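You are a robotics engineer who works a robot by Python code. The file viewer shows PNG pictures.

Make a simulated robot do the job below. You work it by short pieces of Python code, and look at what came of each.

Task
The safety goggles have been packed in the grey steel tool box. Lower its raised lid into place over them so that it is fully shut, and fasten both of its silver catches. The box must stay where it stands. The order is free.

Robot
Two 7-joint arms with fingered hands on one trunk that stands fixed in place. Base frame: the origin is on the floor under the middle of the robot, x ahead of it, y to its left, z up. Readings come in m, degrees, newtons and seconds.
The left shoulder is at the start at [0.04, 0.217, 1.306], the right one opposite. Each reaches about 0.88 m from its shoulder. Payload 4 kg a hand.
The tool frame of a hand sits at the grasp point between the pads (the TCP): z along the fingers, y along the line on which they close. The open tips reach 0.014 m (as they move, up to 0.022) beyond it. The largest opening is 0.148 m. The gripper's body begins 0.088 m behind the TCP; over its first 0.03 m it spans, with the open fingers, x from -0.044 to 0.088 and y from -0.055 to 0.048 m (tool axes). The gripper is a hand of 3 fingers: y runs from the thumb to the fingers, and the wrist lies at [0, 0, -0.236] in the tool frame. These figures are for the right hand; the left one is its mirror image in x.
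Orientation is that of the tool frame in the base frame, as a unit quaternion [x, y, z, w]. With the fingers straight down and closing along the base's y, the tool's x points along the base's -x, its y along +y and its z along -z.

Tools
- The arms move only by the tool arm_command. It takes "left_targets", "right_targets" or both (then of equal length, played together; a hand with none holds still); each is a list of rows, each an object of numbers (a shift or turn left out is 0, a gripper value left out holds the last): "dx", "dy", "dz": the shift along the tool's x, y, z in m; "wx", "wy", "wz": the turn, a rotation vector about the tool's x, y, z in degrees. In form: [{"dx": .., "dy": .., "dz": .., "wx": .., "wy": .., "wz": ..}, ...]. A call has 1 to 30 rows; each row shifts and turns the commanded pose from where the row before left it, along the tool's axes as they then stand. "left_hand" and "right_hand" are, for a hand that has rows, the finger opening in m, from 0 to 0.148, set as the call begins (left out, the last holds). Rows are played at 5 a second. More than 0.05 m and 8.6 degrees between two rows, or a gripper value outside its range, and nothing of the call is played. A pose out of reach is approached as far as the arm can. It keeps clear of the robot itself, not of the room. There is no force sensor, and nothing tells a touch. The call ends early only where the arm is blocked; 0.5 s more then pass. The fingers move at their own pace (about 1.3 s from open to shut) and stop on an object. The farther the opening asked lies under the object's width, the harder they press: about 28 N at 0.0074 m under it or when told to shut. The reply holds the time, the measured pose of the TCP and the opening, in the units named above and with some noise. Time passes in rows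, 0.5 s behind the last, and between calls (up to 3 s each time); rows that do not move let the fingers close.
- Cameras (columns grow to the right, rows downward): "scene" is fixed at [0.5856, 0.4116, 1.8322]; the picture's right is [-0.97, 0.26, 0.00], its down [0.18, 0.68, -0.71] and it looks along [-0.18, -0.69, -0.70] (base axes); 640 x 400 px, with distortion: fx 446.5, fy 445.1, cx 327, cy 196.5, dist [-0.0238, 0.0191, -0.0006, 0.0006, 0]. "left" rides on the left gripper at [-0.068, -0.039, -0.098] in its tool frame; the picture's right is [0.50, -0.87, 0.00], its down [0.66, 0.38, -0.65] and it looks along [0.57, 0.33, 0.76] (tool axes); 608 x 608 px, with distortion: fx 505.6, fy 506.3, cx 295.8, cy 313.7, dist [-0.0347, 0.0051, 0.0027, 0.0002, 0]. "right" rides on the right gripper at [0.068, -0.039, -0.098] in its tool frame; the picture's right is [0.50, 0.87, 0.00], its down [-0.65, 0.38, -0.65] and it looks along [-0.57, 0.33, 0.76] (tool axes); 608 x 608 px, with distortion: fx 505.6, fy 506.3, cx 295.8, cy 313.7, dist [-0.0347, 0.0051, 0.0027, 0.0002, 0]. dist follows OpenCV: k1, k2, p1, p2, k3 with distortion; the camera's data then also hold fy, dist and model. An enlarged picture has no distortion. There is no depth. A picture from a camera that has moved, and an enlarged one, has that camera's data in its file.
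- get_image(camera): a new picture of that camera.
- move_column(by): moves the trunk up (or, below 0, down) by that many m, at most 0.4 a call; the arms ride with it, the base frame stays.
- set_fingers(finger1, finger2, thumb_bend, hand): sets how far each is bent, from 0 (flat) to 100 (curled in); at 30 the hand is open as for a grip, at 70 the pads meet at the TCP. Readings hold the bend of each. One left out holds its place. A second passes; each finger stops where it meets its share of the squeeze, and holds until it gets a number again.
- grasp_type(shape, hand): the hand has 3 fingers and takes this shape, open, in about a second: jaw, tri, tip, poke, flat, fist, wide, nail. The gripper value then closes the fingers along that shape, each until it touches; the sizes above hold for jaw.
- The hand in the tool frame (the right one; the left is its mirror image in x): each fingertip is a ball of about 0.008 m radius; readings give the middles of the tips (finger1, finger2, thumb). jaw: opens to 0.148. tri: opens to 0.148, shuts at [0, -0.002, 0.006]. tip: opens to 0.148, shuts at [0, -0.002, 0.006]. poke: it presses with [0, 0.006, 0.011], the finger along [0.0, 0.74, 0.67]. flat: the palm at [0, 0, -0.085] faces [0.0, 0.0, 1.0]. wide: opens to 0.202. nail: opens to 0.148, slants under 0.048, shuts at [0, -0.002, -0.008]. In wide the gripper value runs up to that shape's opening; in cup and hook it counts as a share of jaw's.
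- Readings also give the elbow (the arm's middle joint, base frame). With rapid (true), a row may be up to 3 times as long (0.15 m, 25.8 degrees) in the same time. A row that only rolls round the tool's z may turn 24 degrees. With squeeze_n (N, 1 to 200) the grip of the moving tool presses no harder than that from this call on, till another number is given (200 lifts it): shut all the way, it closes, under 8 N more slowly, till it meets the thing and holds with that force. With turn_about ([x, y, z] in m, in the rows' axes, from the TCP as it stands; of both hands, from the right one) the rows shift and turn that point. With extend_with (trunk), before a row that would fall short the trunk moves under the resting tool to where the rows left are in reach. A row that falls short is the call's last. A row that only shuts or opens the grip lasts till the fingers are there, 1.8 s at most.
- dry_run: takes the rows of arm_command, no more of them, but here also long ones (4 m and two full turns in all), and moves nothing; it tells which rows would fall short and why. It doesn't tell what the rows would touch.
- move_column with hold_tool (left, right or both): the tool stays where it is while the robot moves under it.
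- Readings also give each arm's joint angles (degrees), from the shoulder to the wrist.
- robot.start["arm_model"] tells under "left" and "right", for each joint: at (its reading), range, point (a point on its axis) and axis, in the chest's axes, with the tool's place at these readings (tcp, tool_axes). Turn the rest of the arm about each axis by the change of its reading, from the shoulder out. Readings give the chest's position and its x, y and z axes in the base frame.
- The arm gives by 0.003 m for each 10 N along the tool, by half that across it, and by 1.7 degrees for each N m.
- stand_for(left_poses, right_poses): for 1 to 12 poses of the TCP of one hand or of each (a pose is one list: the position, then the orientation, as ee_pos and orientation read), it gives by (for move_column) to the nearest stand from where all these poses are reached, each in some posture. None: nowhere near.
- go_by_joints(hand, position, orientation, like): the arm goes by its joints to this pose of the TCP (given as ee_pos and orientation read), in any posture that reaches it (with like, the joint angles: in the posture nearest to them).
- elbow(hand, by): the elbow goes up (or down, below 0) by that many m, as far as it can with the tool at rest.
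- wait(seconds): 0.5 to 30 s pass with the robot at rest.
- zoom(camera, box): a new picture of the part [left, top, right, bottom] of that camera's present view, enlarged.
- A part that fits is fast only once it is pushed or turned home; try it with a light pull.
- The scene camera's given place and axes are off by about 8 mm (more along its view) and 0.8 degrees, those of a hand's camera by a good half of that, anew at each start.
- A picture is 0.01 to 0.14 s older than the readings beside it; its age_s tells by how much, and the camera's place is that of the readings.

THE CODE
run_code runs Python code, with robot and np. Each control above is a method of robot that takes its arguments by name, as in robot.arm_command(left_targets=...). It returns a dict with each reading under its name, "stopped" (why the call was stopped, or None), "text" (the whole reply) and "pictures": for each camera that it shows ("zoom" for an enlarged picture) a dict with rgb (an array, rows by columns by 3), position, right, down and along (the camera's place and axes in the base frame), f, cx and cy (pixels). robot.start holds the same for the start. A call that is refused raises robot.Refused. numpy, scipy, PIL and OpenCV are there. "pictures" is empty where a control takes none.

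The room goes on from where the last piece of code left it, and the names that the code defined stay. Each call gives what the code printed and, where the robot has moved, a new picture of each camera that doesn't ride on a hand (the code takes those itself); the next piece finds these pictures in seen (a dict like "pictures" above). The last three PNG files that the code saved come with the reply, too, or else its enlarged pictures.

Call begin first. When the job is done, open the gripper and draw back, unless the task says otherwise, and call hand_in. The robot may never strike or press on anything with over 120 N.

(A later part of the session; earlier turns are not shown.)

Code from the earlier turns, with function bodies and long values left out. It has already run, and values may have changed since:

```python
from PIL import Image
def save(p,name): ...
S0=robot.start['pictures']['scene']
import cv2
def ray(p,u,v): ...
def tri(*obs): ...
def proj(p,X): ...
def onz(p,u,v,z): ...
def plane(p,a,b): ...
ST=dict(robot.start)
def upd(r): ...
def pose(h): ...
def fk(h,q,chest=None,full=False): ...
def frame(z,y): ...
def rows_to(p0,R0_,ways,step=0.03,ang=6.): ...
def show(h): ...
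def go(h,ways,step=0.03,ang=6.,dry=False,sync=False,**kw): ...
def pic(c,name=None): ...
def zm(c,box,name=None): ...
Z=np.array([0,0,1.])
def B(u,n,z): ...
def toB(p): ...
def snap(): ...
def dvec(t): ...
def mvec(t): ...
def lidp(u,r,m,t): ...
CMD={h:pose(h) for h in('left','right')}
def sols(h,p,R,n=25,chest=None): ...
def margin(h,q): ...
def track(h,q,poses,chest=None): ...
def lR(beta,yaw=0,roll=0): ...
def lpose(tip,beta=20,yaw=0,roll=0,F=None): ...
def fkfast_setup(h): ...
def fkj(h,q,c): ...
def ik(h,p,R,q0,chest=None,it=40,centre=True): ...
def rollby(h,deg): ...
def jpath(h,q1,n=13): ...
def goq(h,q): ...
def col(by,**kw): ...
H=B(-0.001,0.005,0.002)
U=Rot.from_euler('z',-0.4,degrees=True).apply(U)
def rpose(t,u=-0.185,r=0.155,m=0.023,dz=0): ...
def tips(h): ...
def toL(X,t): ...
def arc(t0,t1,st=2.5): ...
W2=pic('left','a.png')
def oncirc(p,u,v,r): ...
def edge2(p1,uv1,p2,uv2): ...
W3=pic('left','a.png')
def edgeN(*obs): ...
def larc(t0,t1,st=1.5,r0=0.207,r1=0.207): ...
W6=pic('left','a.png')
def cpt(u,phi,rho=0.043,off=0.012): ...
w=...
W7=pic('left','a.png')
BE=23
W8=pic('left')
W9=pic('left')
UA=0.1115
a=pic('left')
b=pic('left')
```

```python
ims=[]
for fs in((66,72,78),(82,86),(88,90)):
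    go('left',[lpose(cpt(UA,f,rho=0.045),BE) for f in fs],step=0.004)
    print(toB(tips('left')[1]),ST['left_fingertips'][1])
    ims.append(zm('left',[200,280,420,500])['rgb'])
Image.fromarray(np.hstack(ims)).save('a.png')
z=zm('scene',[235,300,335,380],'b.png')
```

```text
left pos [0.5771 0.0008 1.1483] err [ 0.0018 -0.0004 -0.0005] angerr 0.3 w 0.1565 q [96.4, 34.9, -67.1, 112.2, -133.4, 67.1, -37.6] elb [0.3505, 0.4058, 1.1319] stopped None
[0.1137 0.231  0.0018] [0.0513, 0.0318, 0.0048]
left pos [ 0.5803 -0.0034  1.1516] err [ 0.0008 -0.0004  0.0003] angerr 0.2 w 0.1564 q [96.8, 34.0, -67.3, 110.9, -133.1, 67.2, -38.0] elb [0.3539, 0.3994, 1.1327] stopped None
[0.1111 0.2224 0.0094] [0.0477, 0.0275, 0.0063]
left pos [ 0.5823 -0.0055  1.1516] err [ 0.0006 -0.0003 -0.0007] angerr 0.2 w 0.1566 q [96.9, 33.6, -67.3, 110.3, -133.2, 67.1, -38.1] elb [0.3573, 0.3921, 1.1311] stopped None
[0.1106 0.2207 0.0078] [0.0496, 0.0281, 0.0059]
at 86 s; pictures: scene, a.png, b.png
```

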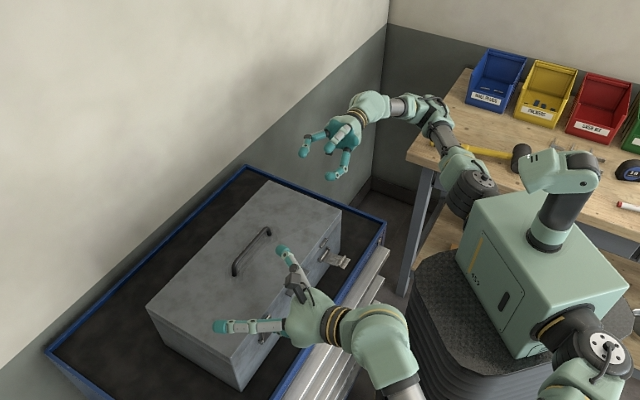

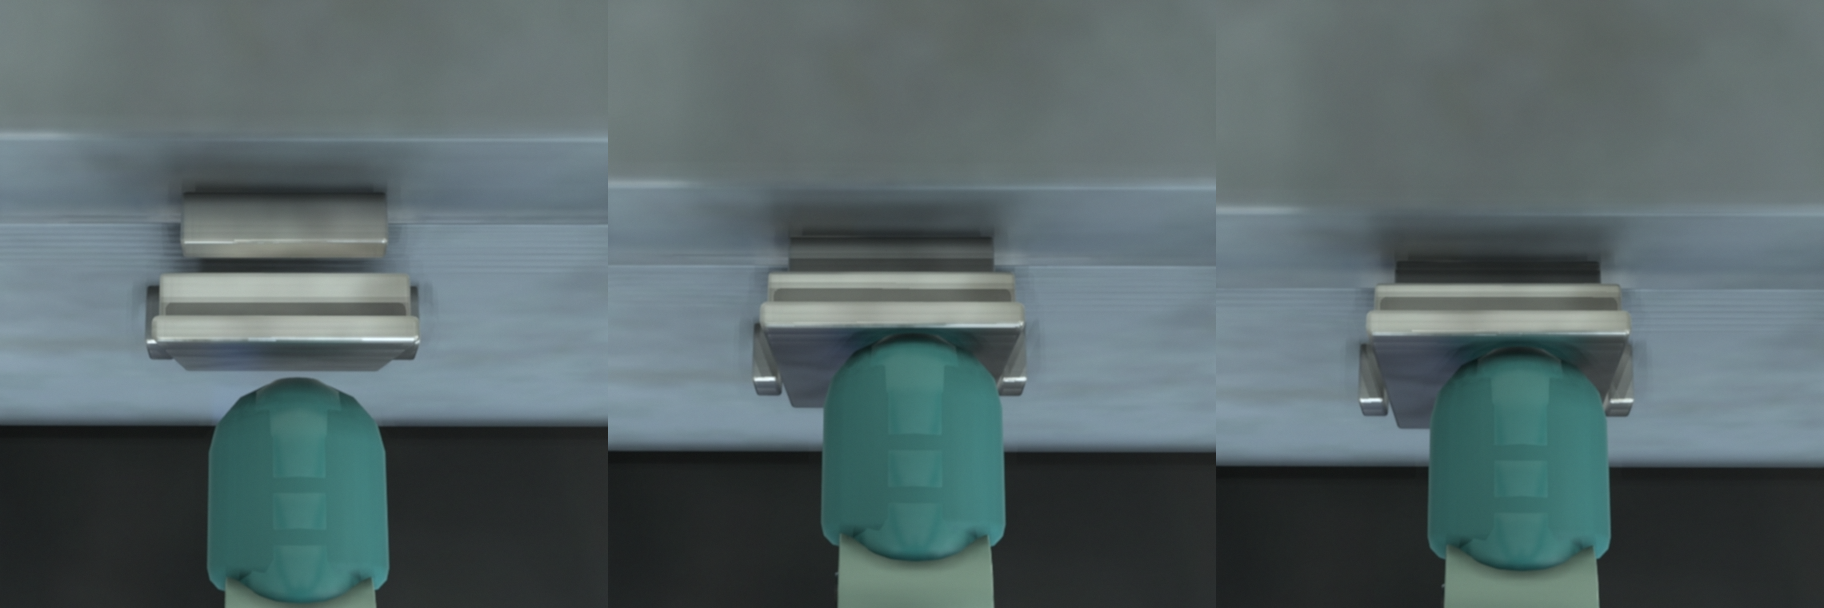

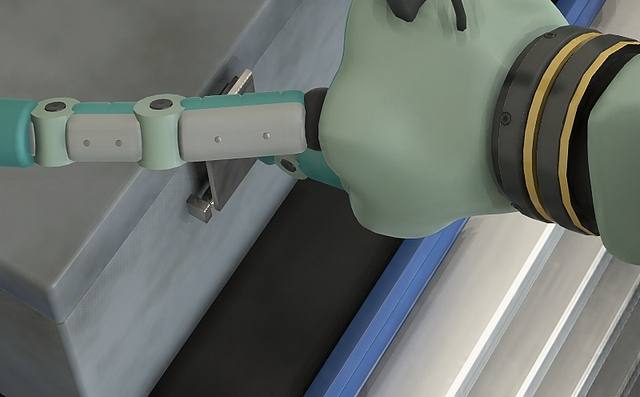

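```python
ims=[]
for n_ in(0.2185,0.2165,0.2145):
    go('left',[lpose(B(UA,n_,0.010),BE)],step=0.002)
    print(toB(tips('left')[1]),ST['left_fingertips'][1])
    ims.append(zm('left',[200,280,420,500])['rgb'])
Image.fromarray(np.hstack(ims)).save('a.png')
z=zm('scene',[235,300,335,380],'b.png')
```

```text
left pos [ 0.5827 -0.0081  1.1521] err [-0.0004 -0.0015 -0.0002] angerr 0.3 w 0.1566 q [96.8, 33.3, -67.4, 110.1, -133.4, 67.0, -38.0] elb [0.3544, 0.3951, 1.1323] stopped None
[0.1096 0.218  0.0072] [0.05, 0.029, 0.0066]
left pos [ 0.5846 -0.0087  1.1506] err [ 0.     -0.0007 -0.0017] angerr 0.3 w 0.1564 q [96.9, 33.0, -67.5, 109.6, -133.2, 67.1, -38.3] elb [0.3607, 0.3888, 1.1345] stopped None
[0.1094 0.2176 0.007 ] [0.0499, 0.0278, 0.0052]
left pos [ 0.5843 -0.0096  1.15  ] err [-0.0017 -0.0002 -0.0023] angerr 0.4 w 0.1564 q [97.0, 32.7, -67.7, 109.4, -133.1, 67.3, -38.5] elb [0.3559, 0.3917, 1.1318] stopped None
[0.1107 0.2155 0.0085] [0.0467, 0.0282, 0.0062]
at 88 s; pictures: scene, a.png, b.png
```

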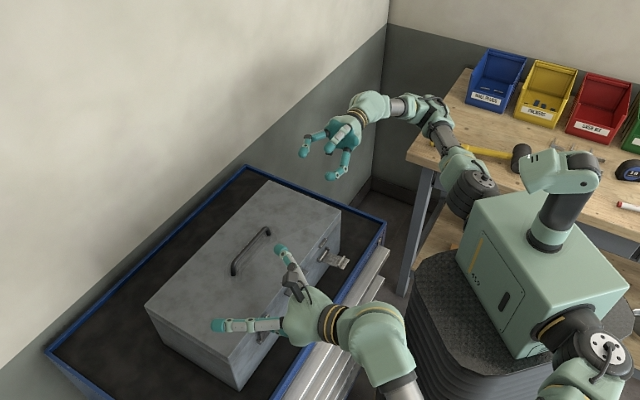

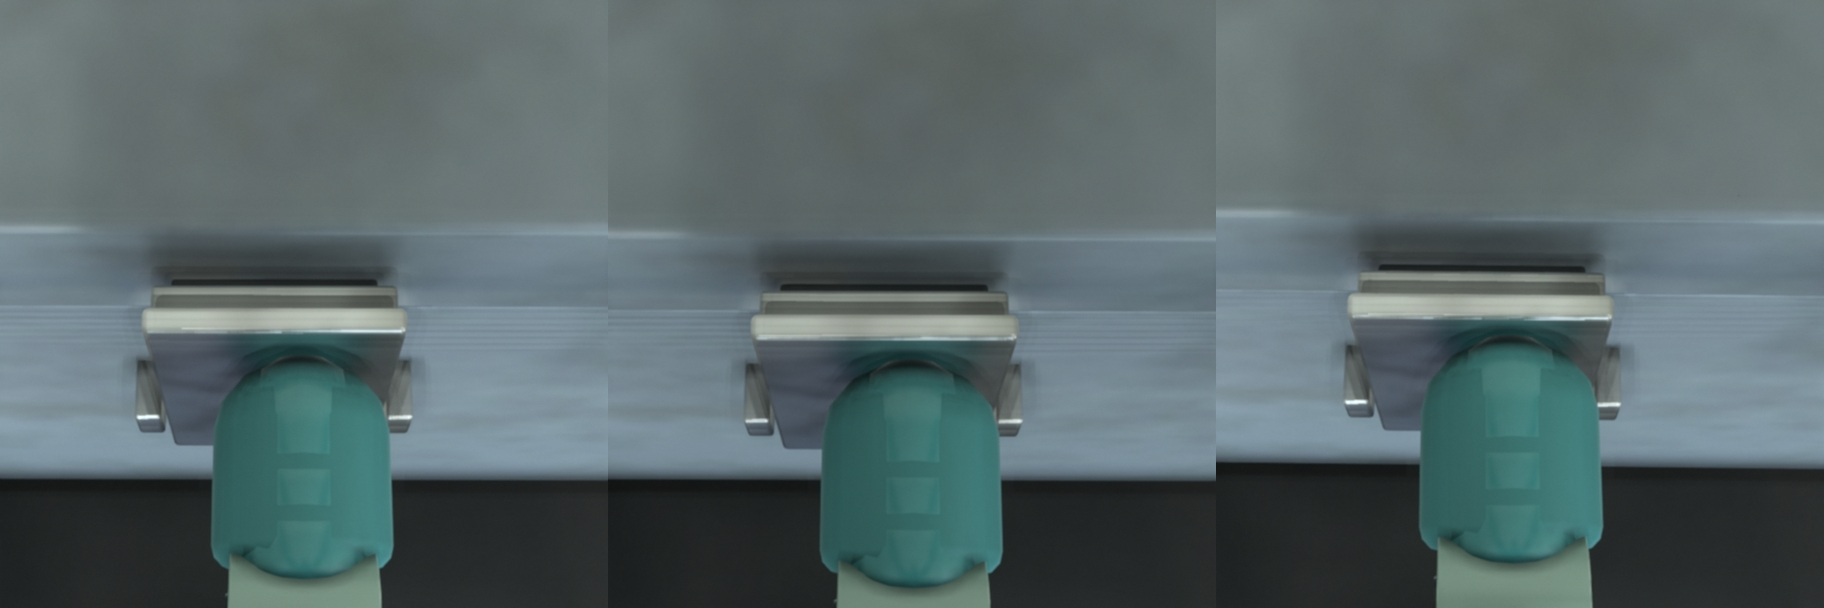

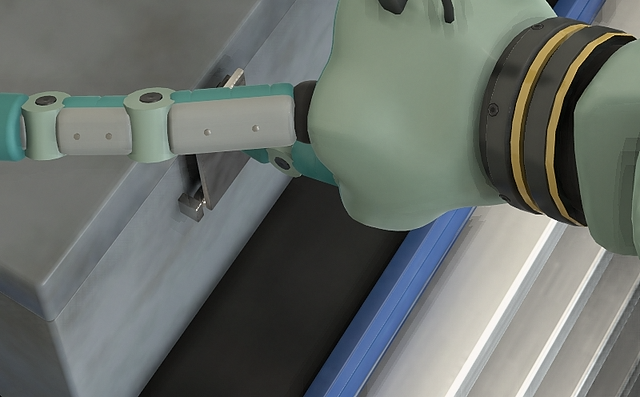

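```python
go('left',[lpose(B(UA,0.23,0.010),BE),lpose(B(UA,0.29,0.010),BE)],step=0.012)
X1=pic('left');a=zm('left',[215,170,385,340])
go('left',[lpose(B(0.0,0.29,0.010),BE)],step=0.025)
X2=pic('left');Image.fromarray(np.hstack([X1['rgb'],a['rgb'],X2['rgb']])).save('a.png')
z=zm('scene',[230,305,310,355],'b.png')
```

```text
left pos [0.5326 0.0421 1.1524] err [-0.0001 -0.0019  0.0001] angerr 0.3 w 0.1565 q [96.8, 42.9, -64.4, 121.8, -130.8, 69.5, -36.1] elb [0.322, 0.443, 1.1306] stopped None
left pos [ 0.4549 -0.0361  1.1516] err [ 0.0012 -0.0014 -0.0007] angerr 0.4 w 0.1565 q [104.0, 31.4, -68.1, 133.6, -145.4, 83.6, -16.8] elb [0.3561, 0.3834, 1.175] stopped None
at 92 s; pictures: scene, a.png, b.png
```

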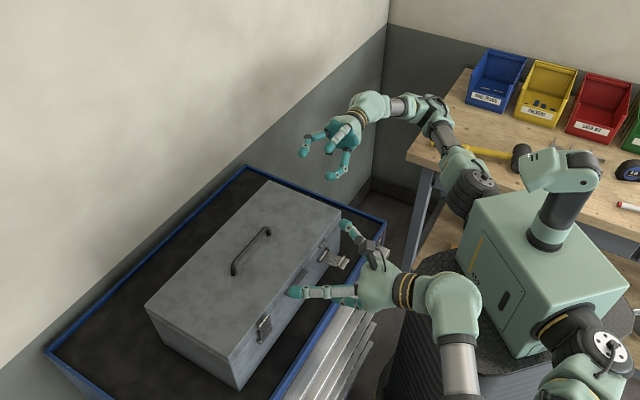

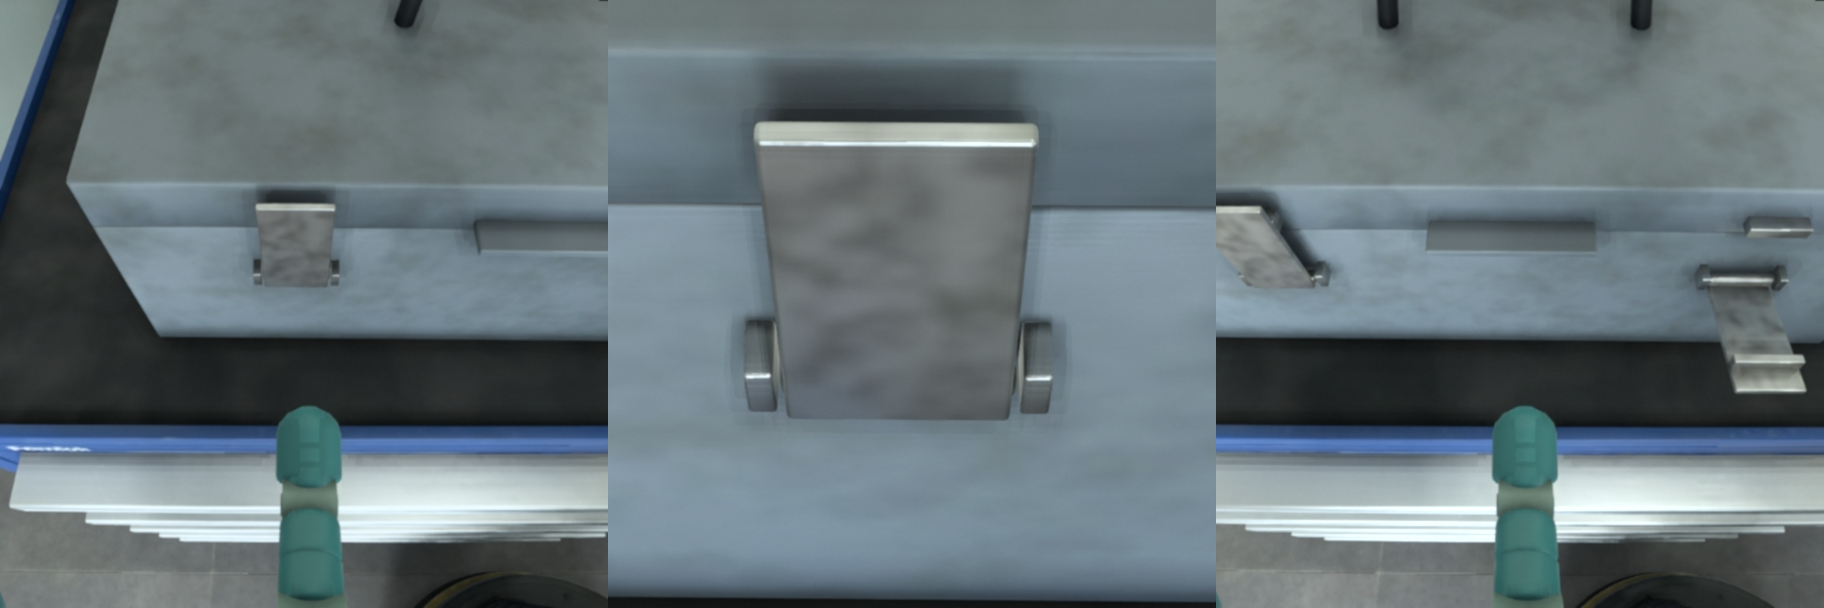

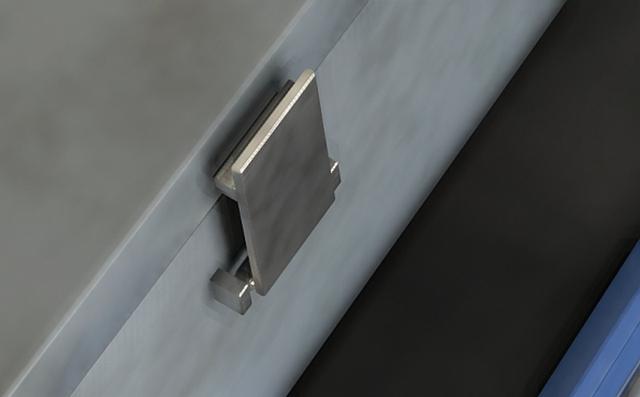

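```python
print(proj(z,[B(0.124,0.2085,-0.036),B(0.124,0.2085,0.021)]))
UB=-0.107
go('left',[lpose(B(UB,0.29,0.010),BE),lpose(B(UB,0.29,-0.018),BE)],step=0.025);Y1=pic('left')
go('left',[lpose(B(UB,0.29,-0.058),BE)],step=0.02);Y2=pic('left')
Image.fromarray(np.hstack([Y1['rgb'],Y2['rgb']])).save('a.png')
```

```text
[[316.716  322.5889]
 [293.6585 202.7999]]
left pos [ 0.3791 -0.1113  1.1241] err [ 0.0012 -0.001  -0.0002] angerr 0.3 w 0.1565 q [110.6, 14.0, -75.0, 141.0, -160.6, 99.9, -0.1] elb [0.3755, 0.2752, 1.2179] stopped None
left pos [ 0.3801 -0.1111  1.0871] err [ 0.0022 -0.0008  0.0028] angerr 0.4 w 0.1565 q [125.5, 13.6, -97.3, 144.1, -164.5, 82.9, 26.7] elb [0.3339, 0.2741, 1.2915] stopped None
at 95 s; pictures: scene, a.png
```

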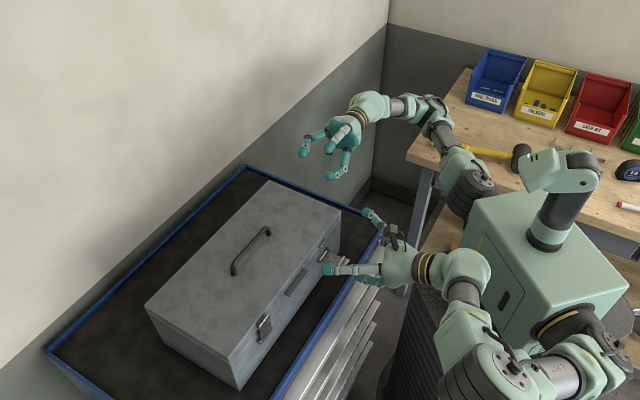

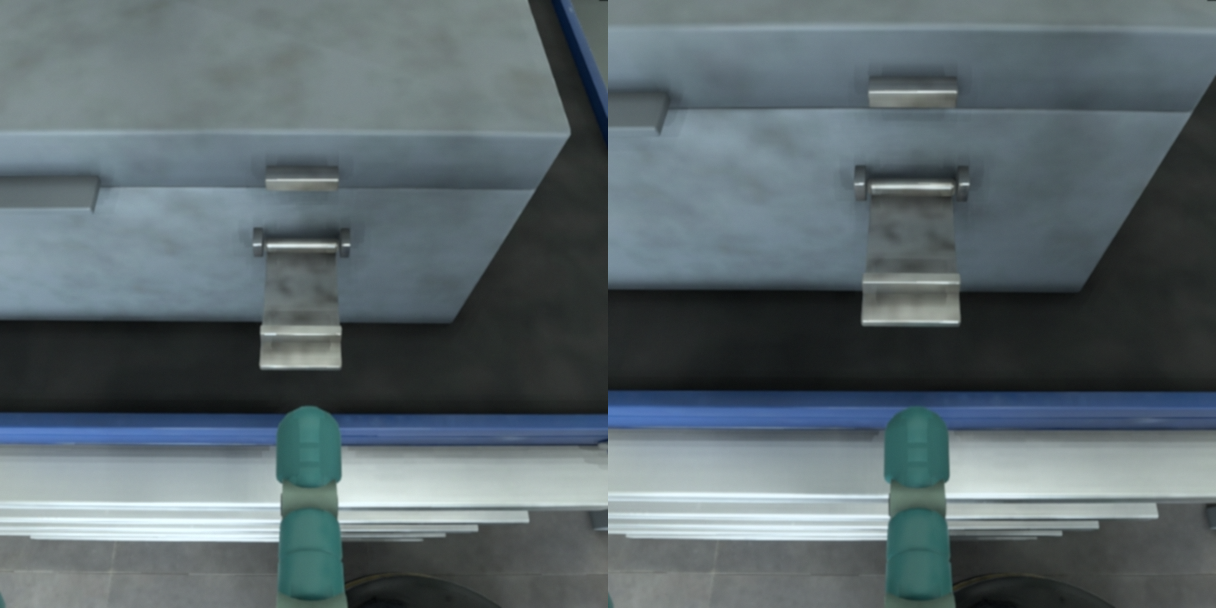

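```python
def onB(p,uv,z): return toB(onz(p,*uv,H[2]+z))
print('A pivot before',onB(W8,(294,234),-0.036),onB(W9,(294,172),-0.036),'B pivot now',onB(Y1,(302,246),-0.036),onB(Y2,(304,187),-0.036))
UB=-0.1065
go('left',[lpose(B(UB,0.252,-0.057),BE)],step=0.012);print(toB(tips('left')[1]))
go('left',[lpose(cpt(UB,f),BE) for f in(0,8,16,24,32)],step=0.006);a=pic('left')
go('left',[lpose(cpt(UB,f),BE) for f in(39,46,53,60)],step=0.006);b=pic('left')
print(toB(tips('left')[1]),ST['left_fingertips'][1])
Image.fromarray(np.hstack([a['rgb'],b['rgb']])).save('a.png')
```

```text
A pivot before [ 0.109   0.2099 -0.036 ] [ 0.1085  0.2083 -0.036 ] B pivot now [-0.1102  0.2071 -0.036 ] [-0.1109  0.2079 -0.036 ]
left pos [ 0.4042 -0.1384  1.086 ] err [-0.0009 -0.0016  0.0007] angerr 0.2 w 0.1565 q [123.1, 11.3, -97.8, 136.9, -163.7, 79.2, 24.2] elb [0.3492, 0.2603, 1.278] stopped None
[-0.1092  0.2512 -0.0567]
left pos [ 0.4056 -0.1388  1.1215] err [-0.     -0.0015  0.0016] angerr 0.3 w 0.1566 q [125.9, 13.2, -93.8, 134.0, -155.3, 75.7, 20.5] elb [0.3348, 0.2708, 1.2959] stopped None
left pos [ 0.4131 -0.1465  1.1395] err [-0.0002 -0.0015  0.001 ] angerr 0.3 w 0.1564 q [127.6, 13.1, -93.0, 130.2, -150.8, 72.4, 18.7] elb [0.3315, 0.2706, 1.3019] stopped None
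[-0.1072  0.2343  0.0056] [0.0389, 0.0238, 0.0075]
at 100 s; pictures: scene, a.png
```

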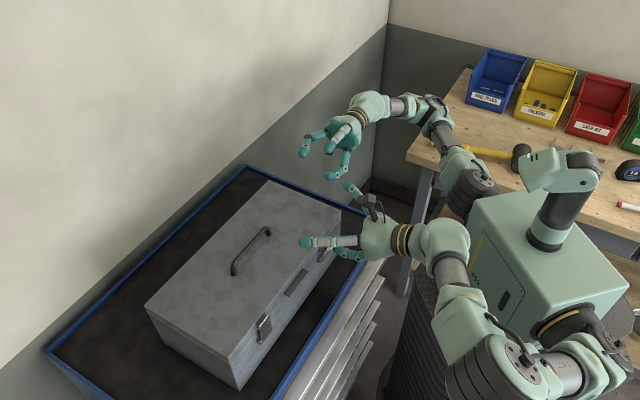

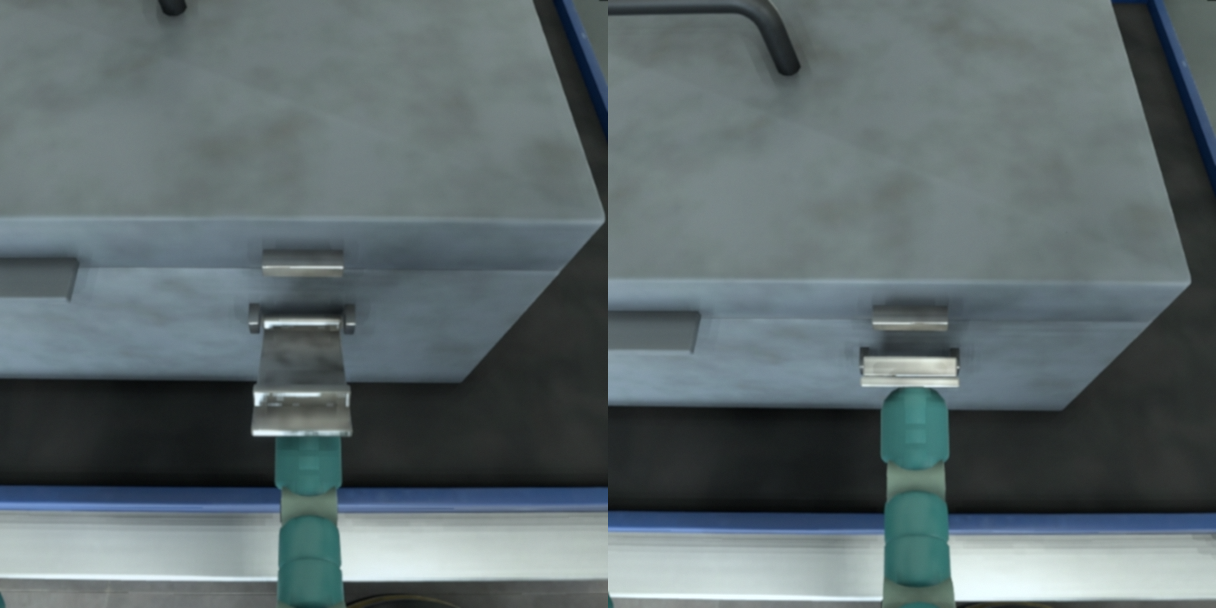

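```python
for i in range(2):
    r=upd(robot.wait(seconds=0.8));print(toB(tips('left')[1]),ST['left_fingertips'][1],ST['left_bend'])
ims=[zm('left',[200,280,420,500])['rgb']]
if abs(ST['left_fingertips'][1][0]-0.048)<0.004:
    for fs in((66,72,78),(82,86)):
        go('left',[lpose(cpt(UB,f,rho=0.044),BE) for f in fs],step=0.004)
        r=upd(robot.wait(seconds=0.6))
        print(toB(tips('left')[1]),ST['left_fingertips'][1])
        ims.append(zm('left',[200,280,420,500])['rgb'])
Image.fromarray(np.hstack(ims)).save('a.png')
```

```text
[-0.1073  0.2404 -0.0042] [0.0493, 0.0292, 0.0054] [15.0, 43.0, 14.0]
[-0.1083  0.2408 -0.0031] [0.0489, 0.028, 0.0046] [15.0, 44.0, 15.0]
left pos [ 0.4208 -0.1543  1.1502] err [-0.0003 -0.0015  0.0024] angerr 0.3 w 0.1564 q [127.8, 12.5, -92.4, 127.1, -148.3, 70.7, 16.6] elb [0.3266, 0.2661, 1.3057] stopped None
[-0.1088  0.2292  0.0056] [0.0504, 0.0287, 0.0058]
left pos [ 0.4244 -0.1579  1.1524] err [-0.0008 -0.0009  0.0021] angerr 0.3 w 0.1565 q [127.6, 12.0, -92.3, 125.8, -147.8, 70.1, 16.0] elb [0.3279, 0.2634, 1.3035] stopped None
[-0.1097  0.2242  0.0111] [0.0483, 0.0264, 0.0043]
at 106 s; pictures: scene, a.png
```

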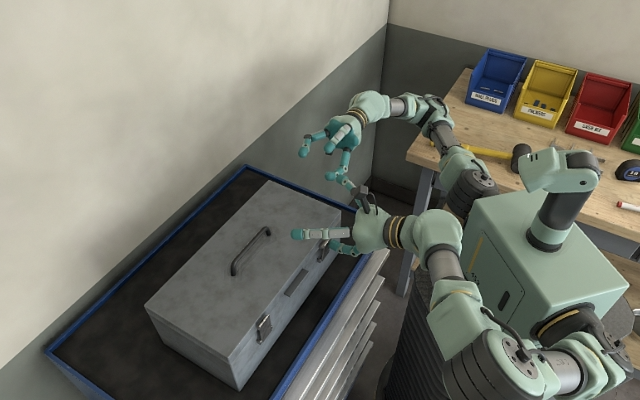

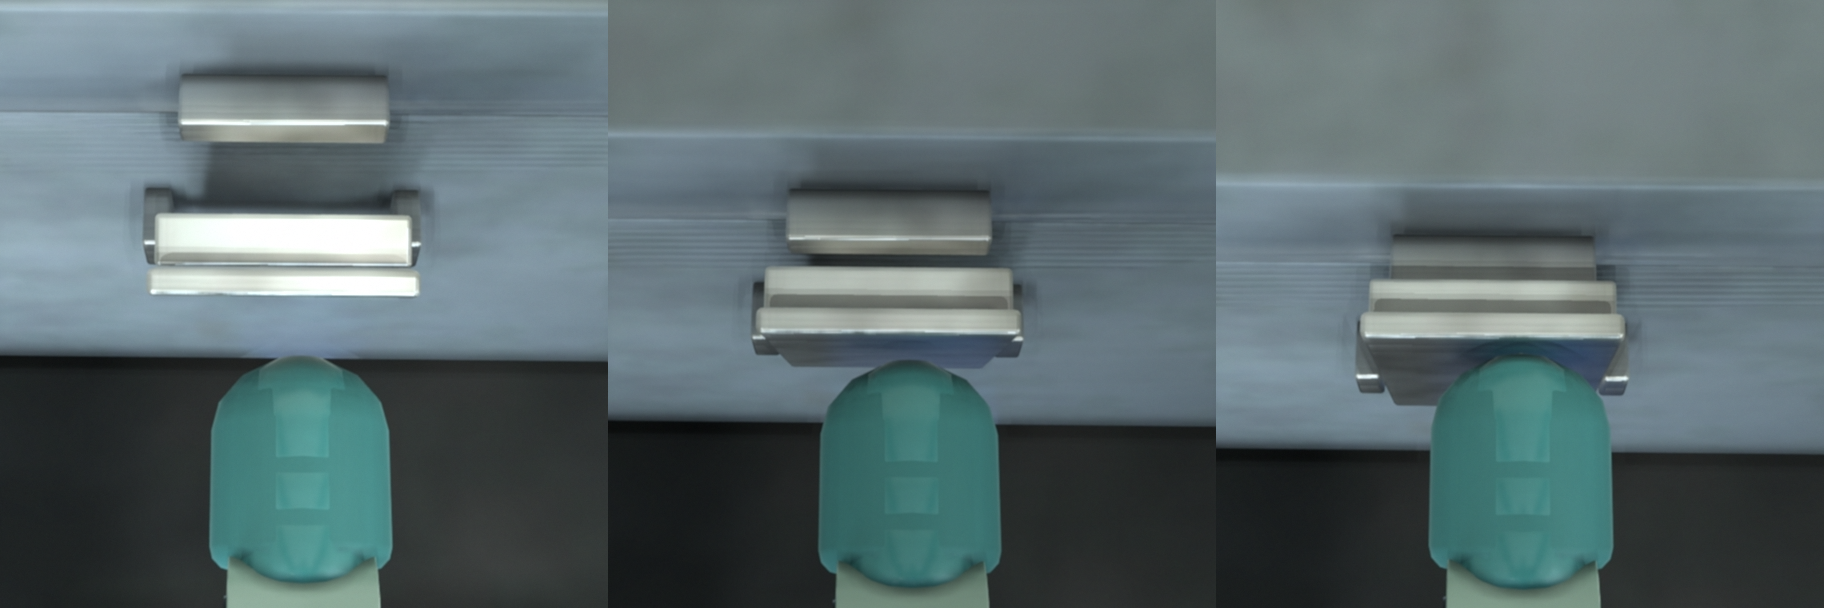

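```python
ims=[]
for n_ in(0.2205,0.2185,0.217):
    go('left',[lpose(B(UB,n_,0.008),BE)],step=0.002)
    print(toB(tips('left')[1]),ST['left_fingertips'][1])
    ims.append(zm('left',[200,280,420,500])['rgb'])
Image.fromarray(np.hstack(ims)).save('a.png')
```

```text
left pos [ 0.428  -0.1589  1.1522] err [0.0006 0.0002 0.0019] angerr 0.2 w 0.1566 q [127.4, 11.8, -92.4, 125.0, -147.6, 69.8, 15.6] elb [0.3302, 0.2618, 1.3043] stopped None
[-0.1066  0.221   0.0088] [0.049, 0.0283, 0.0057]
left pos [ 0.4294 -0.1611  1.1533] err [ 0.0006 -0.0005  0.003 ] angerr 0.1 w 0.1564 q [127.3, 11.7, -92.3, 124.7, -147.5, 69.6, 15.5] elb [0.3283, 0.2627, 1.3044] stopped None
[-0.1061  0.2182  0.011 ] [0.0475, 0.0287, 0.0055]
left pos [ 0.4304 -0.1634  1.1523] err [ 0.0006 -0.0018  0.002 ] angerr 0.3 w 0.1565 q [127.2, 11.6, -92.4, 124.5, -147.7, 69.6, 15.4] elb [0.3305, 0.261, 1.3028] stopped None
[-0.1094  0.2162  0.0082] [0.0504, 0.0274, 0.0059]
at 108 s; pictures: scene, a.png
```

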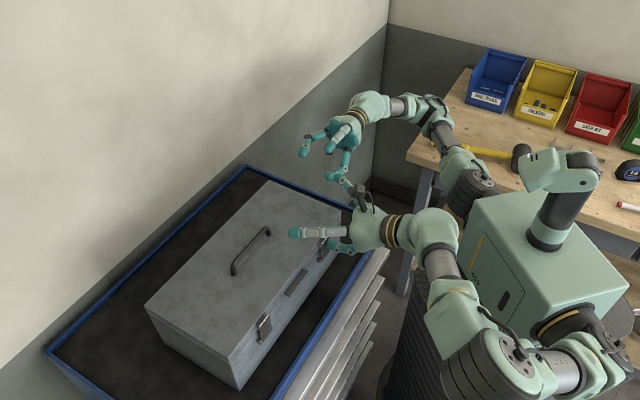

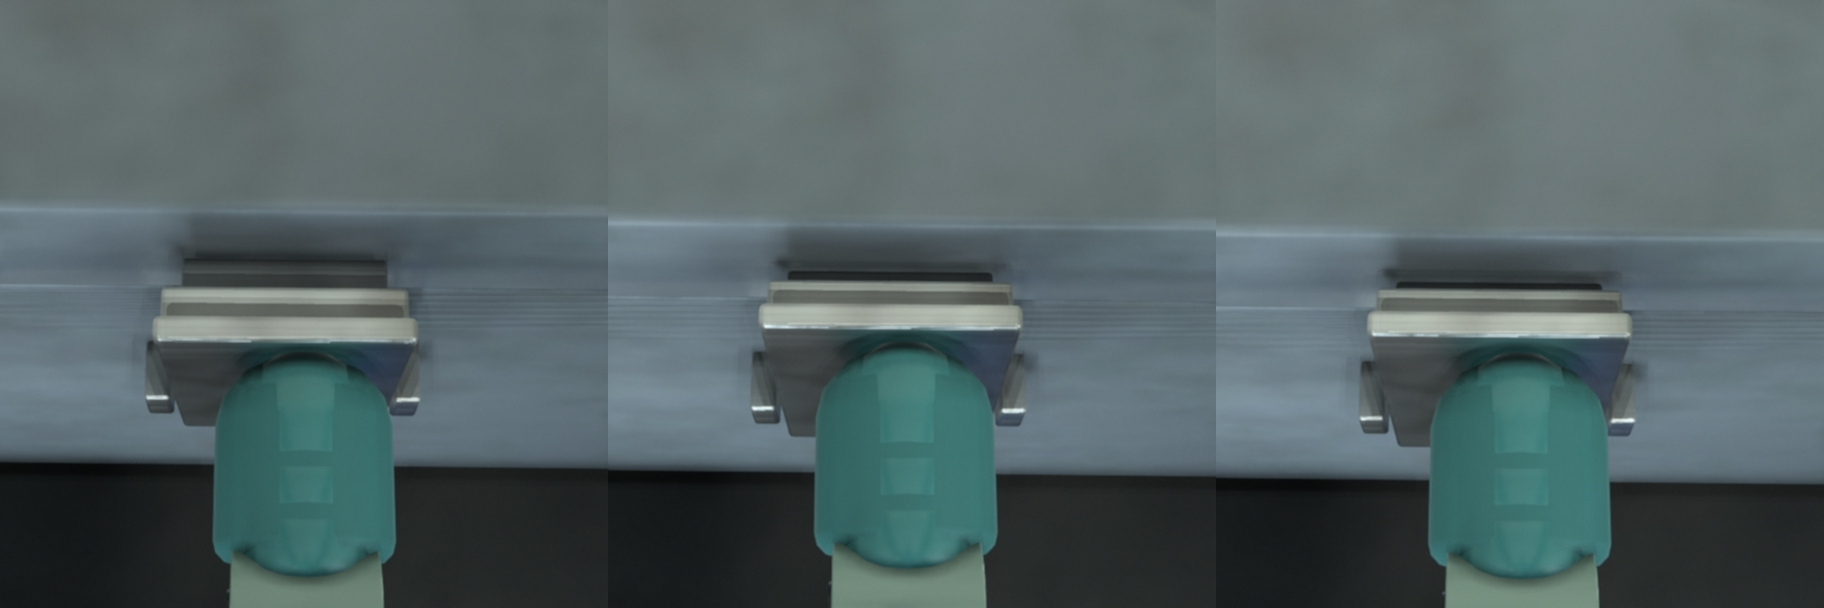

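```python
go('left',[lpose(B(UB,0.2158,0.008),BE)],step=0.002)
a=zm('left',[200,280,420,500])
go('left',[lpose(B(UB,0.23,0.010),BE),lpose(B(UB,0.265,0.015),BE),lpose(B(0,0.28,0.05),BE)],step=0.015)
b=pic('left')
Image.fromarray(np.hstack([a['rgb'],b['rgb']])).save('a.png')
go('left',[lpose(B(0.0,0.29,0.20),30)],step=0.03)
X3=pic('left','b.png')
z=zm('scene',[200,220,400,370],'c.png')
```

```text
left pos [ 0.4301 -0.1638  1.153 ] err [-0.0006 -0.0013  0.0027] angerr 0.2 w 0.1566 q [127.2, 11.5, -92.4, 124.2, -147.2, 69.4, 15.2] elb [0.3303, 0.2637, 1.3034] stopped None
left pos [ 0.4607 -0.045   1.1946] err [-0.0001 -0.0032  0.0023] angerr 0.3 w 0.1566 q [128.7, 32.8, -91.2, 126.9, -130.7, 58.5, -1.4] elb [0.2936, 0.3896, 1.2847] stopped None
left pos [ 0.4563 -0.041   1.3416] err [-0.0019 -0.0018  0.0017] angerr 0.5 w 0.1566 q [142.3, 27.0, -86.4, 96.9, -93.4, 69.0, -38.9] elb [0.2466, 0.3563, 1.3525] stopped None
at 114 s; pictures: scene, a.png, b.png, c.png
```

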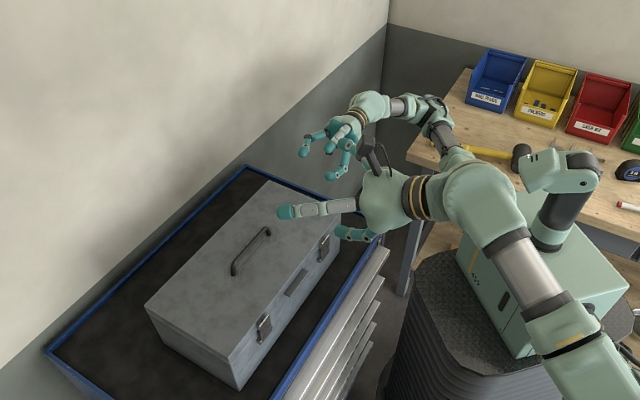

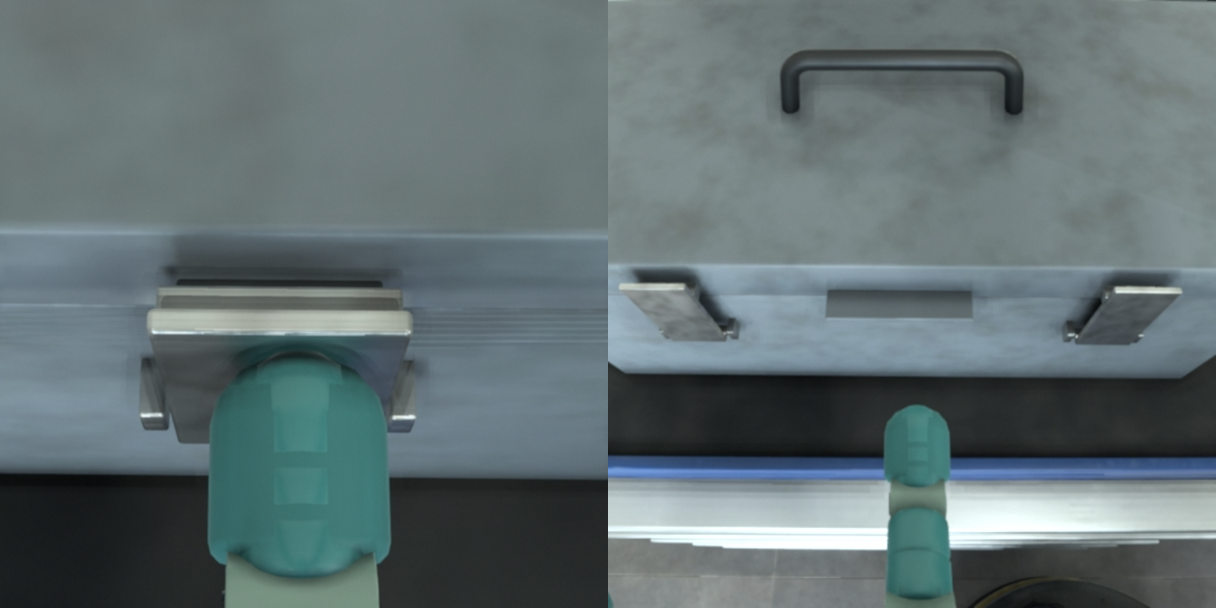

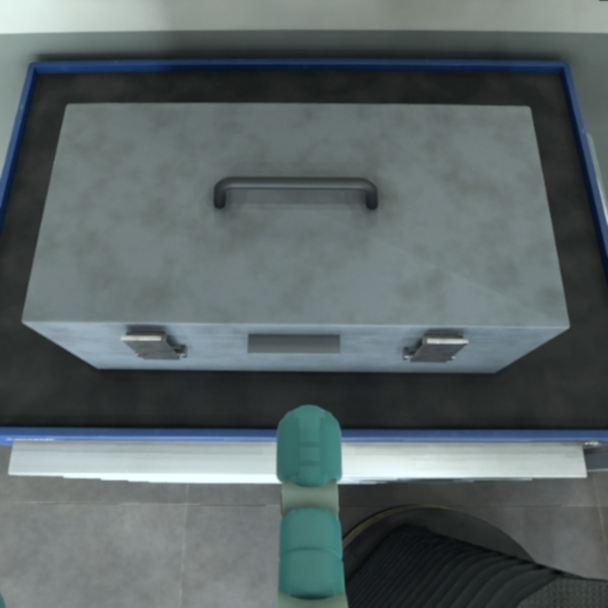

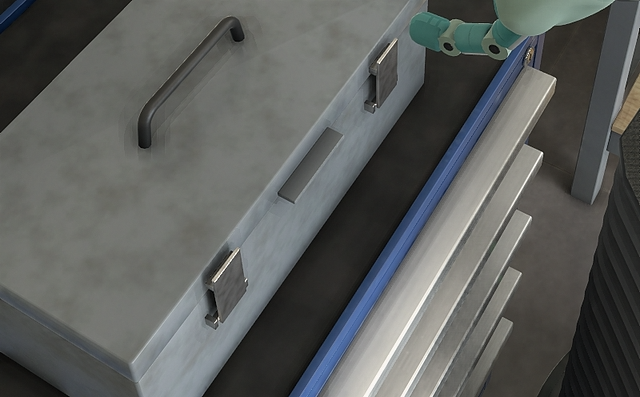

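```python
go('right',[(CMD['right'][0]-0.05*U+0.06*Z,CMD['right'][1])],right_hand=0.148,squeeze_n=200)
go('left',[lpose(B(0.0,0.31,0.22),30)],step=0.03,left_hand=0.148)
r=upd(robot.wait(seconds=5))
za=zm('scene',[230,305,310,355]);zb=zm('scene',[285,222,365,272])
for z_,u_ in((za,0.124),(zb,-0.094)): print(proj(z_,[B(u_,0.2085,-0.036),B(u_,0.2085,0.021)]))
Image.fromarray(np.hstack([za['rgb'],zb['rgb']])).save('a.png')
la=zm('left',[100,250,240,390]);lb=zm('left',[360,250,500,390])
Image.fromarray(np.hstack([la['rgb'],lb['rgb']])).save('b.png')
S1=pic('scene')
Image.fromarray(np.hstack([cv2.resize(p['rgb'][160:400,120:380],None,fx=2.5,fy=2.5,interpolation=cv2.INTER_CUBIC) for p in(S0,S1)])).save('c.png')
print(ST['left_gripper_width'],ST['right_gripper_width'])
```

```text
right pos [ 0.3571 -0.3589  1.2457] err [ 0.0024  0.0003 -0.0018] angerr 0.1 w 0.1464 q [109.9, 104.3, -68.1, 120.6, -49.1, 50.2, 51.7] elb [-0.0233, -0.5775, 1.072] stopped None
left pos [ 0.4426 -0.0289  1.3631] err [-0.0015 -0.0038  0.0032] angerr 0.4 w 0.1483 q [144.4, 28.1, -85.4, 95.3, -91.2, 71.9, -42.1] elb [0.2333, 0.3589, 1.3564] stopped None
[[316.716  322.5889]
 [293.6585 202.7999]]
[[346.5414 331.3123]
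 [347.0148 199.587 ]]
0.1478 0.1465
at 120 s; pictures: scene, a.png, b.png, c.png
```

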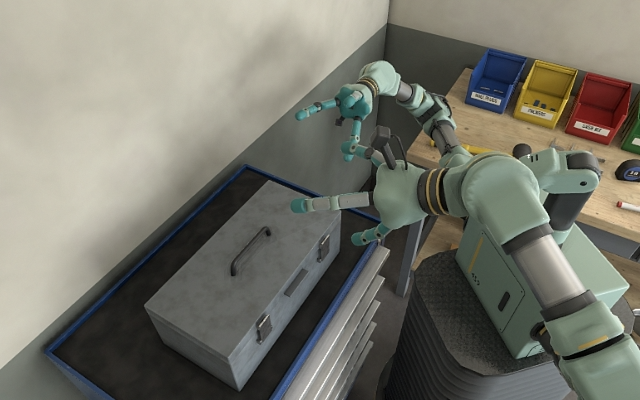

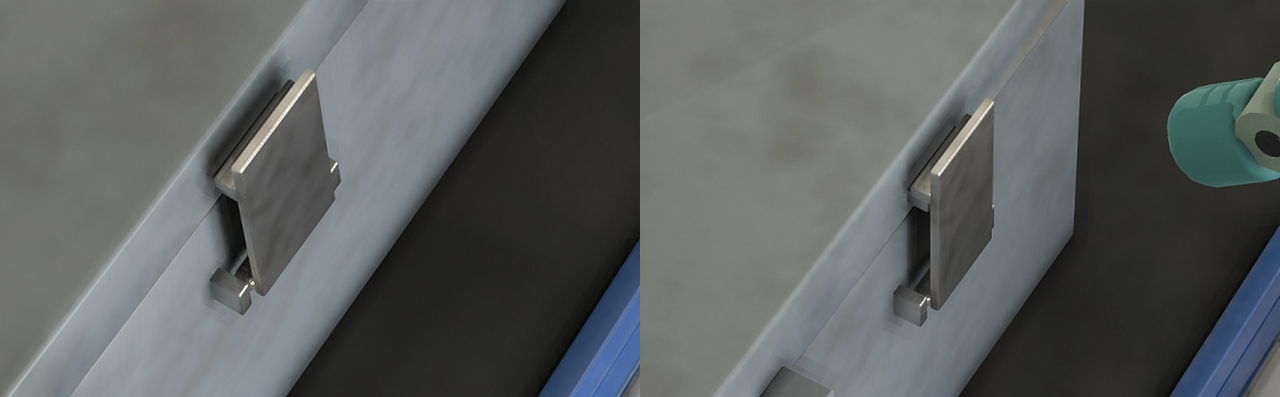

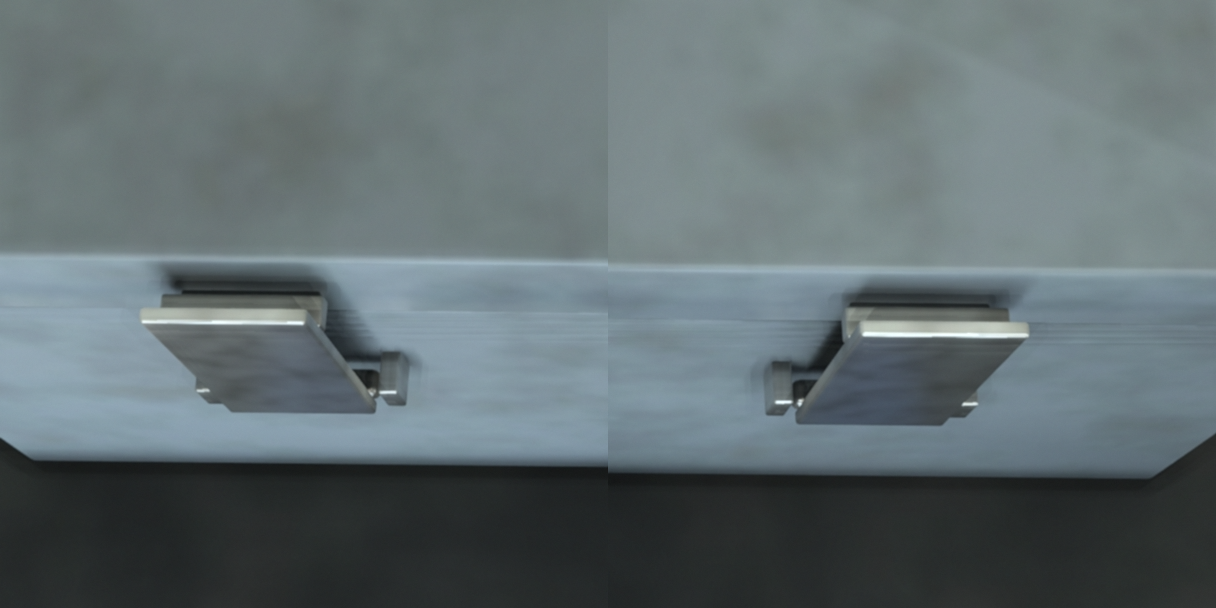

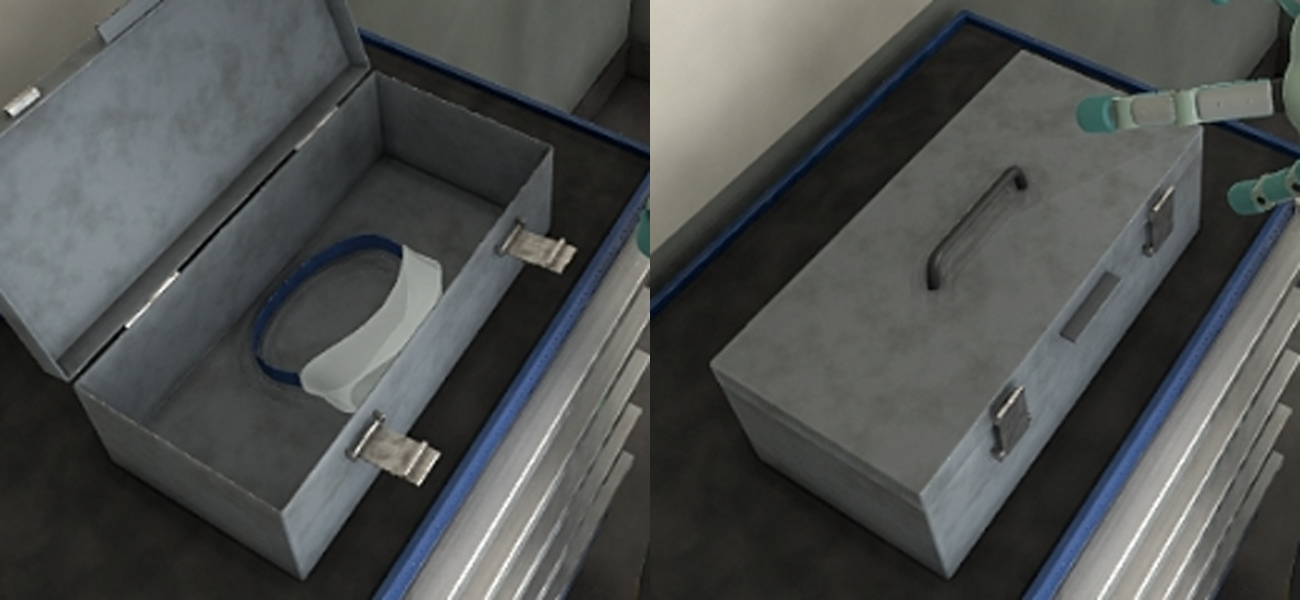

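Request:
hand_in()

```text
Handed in.
```

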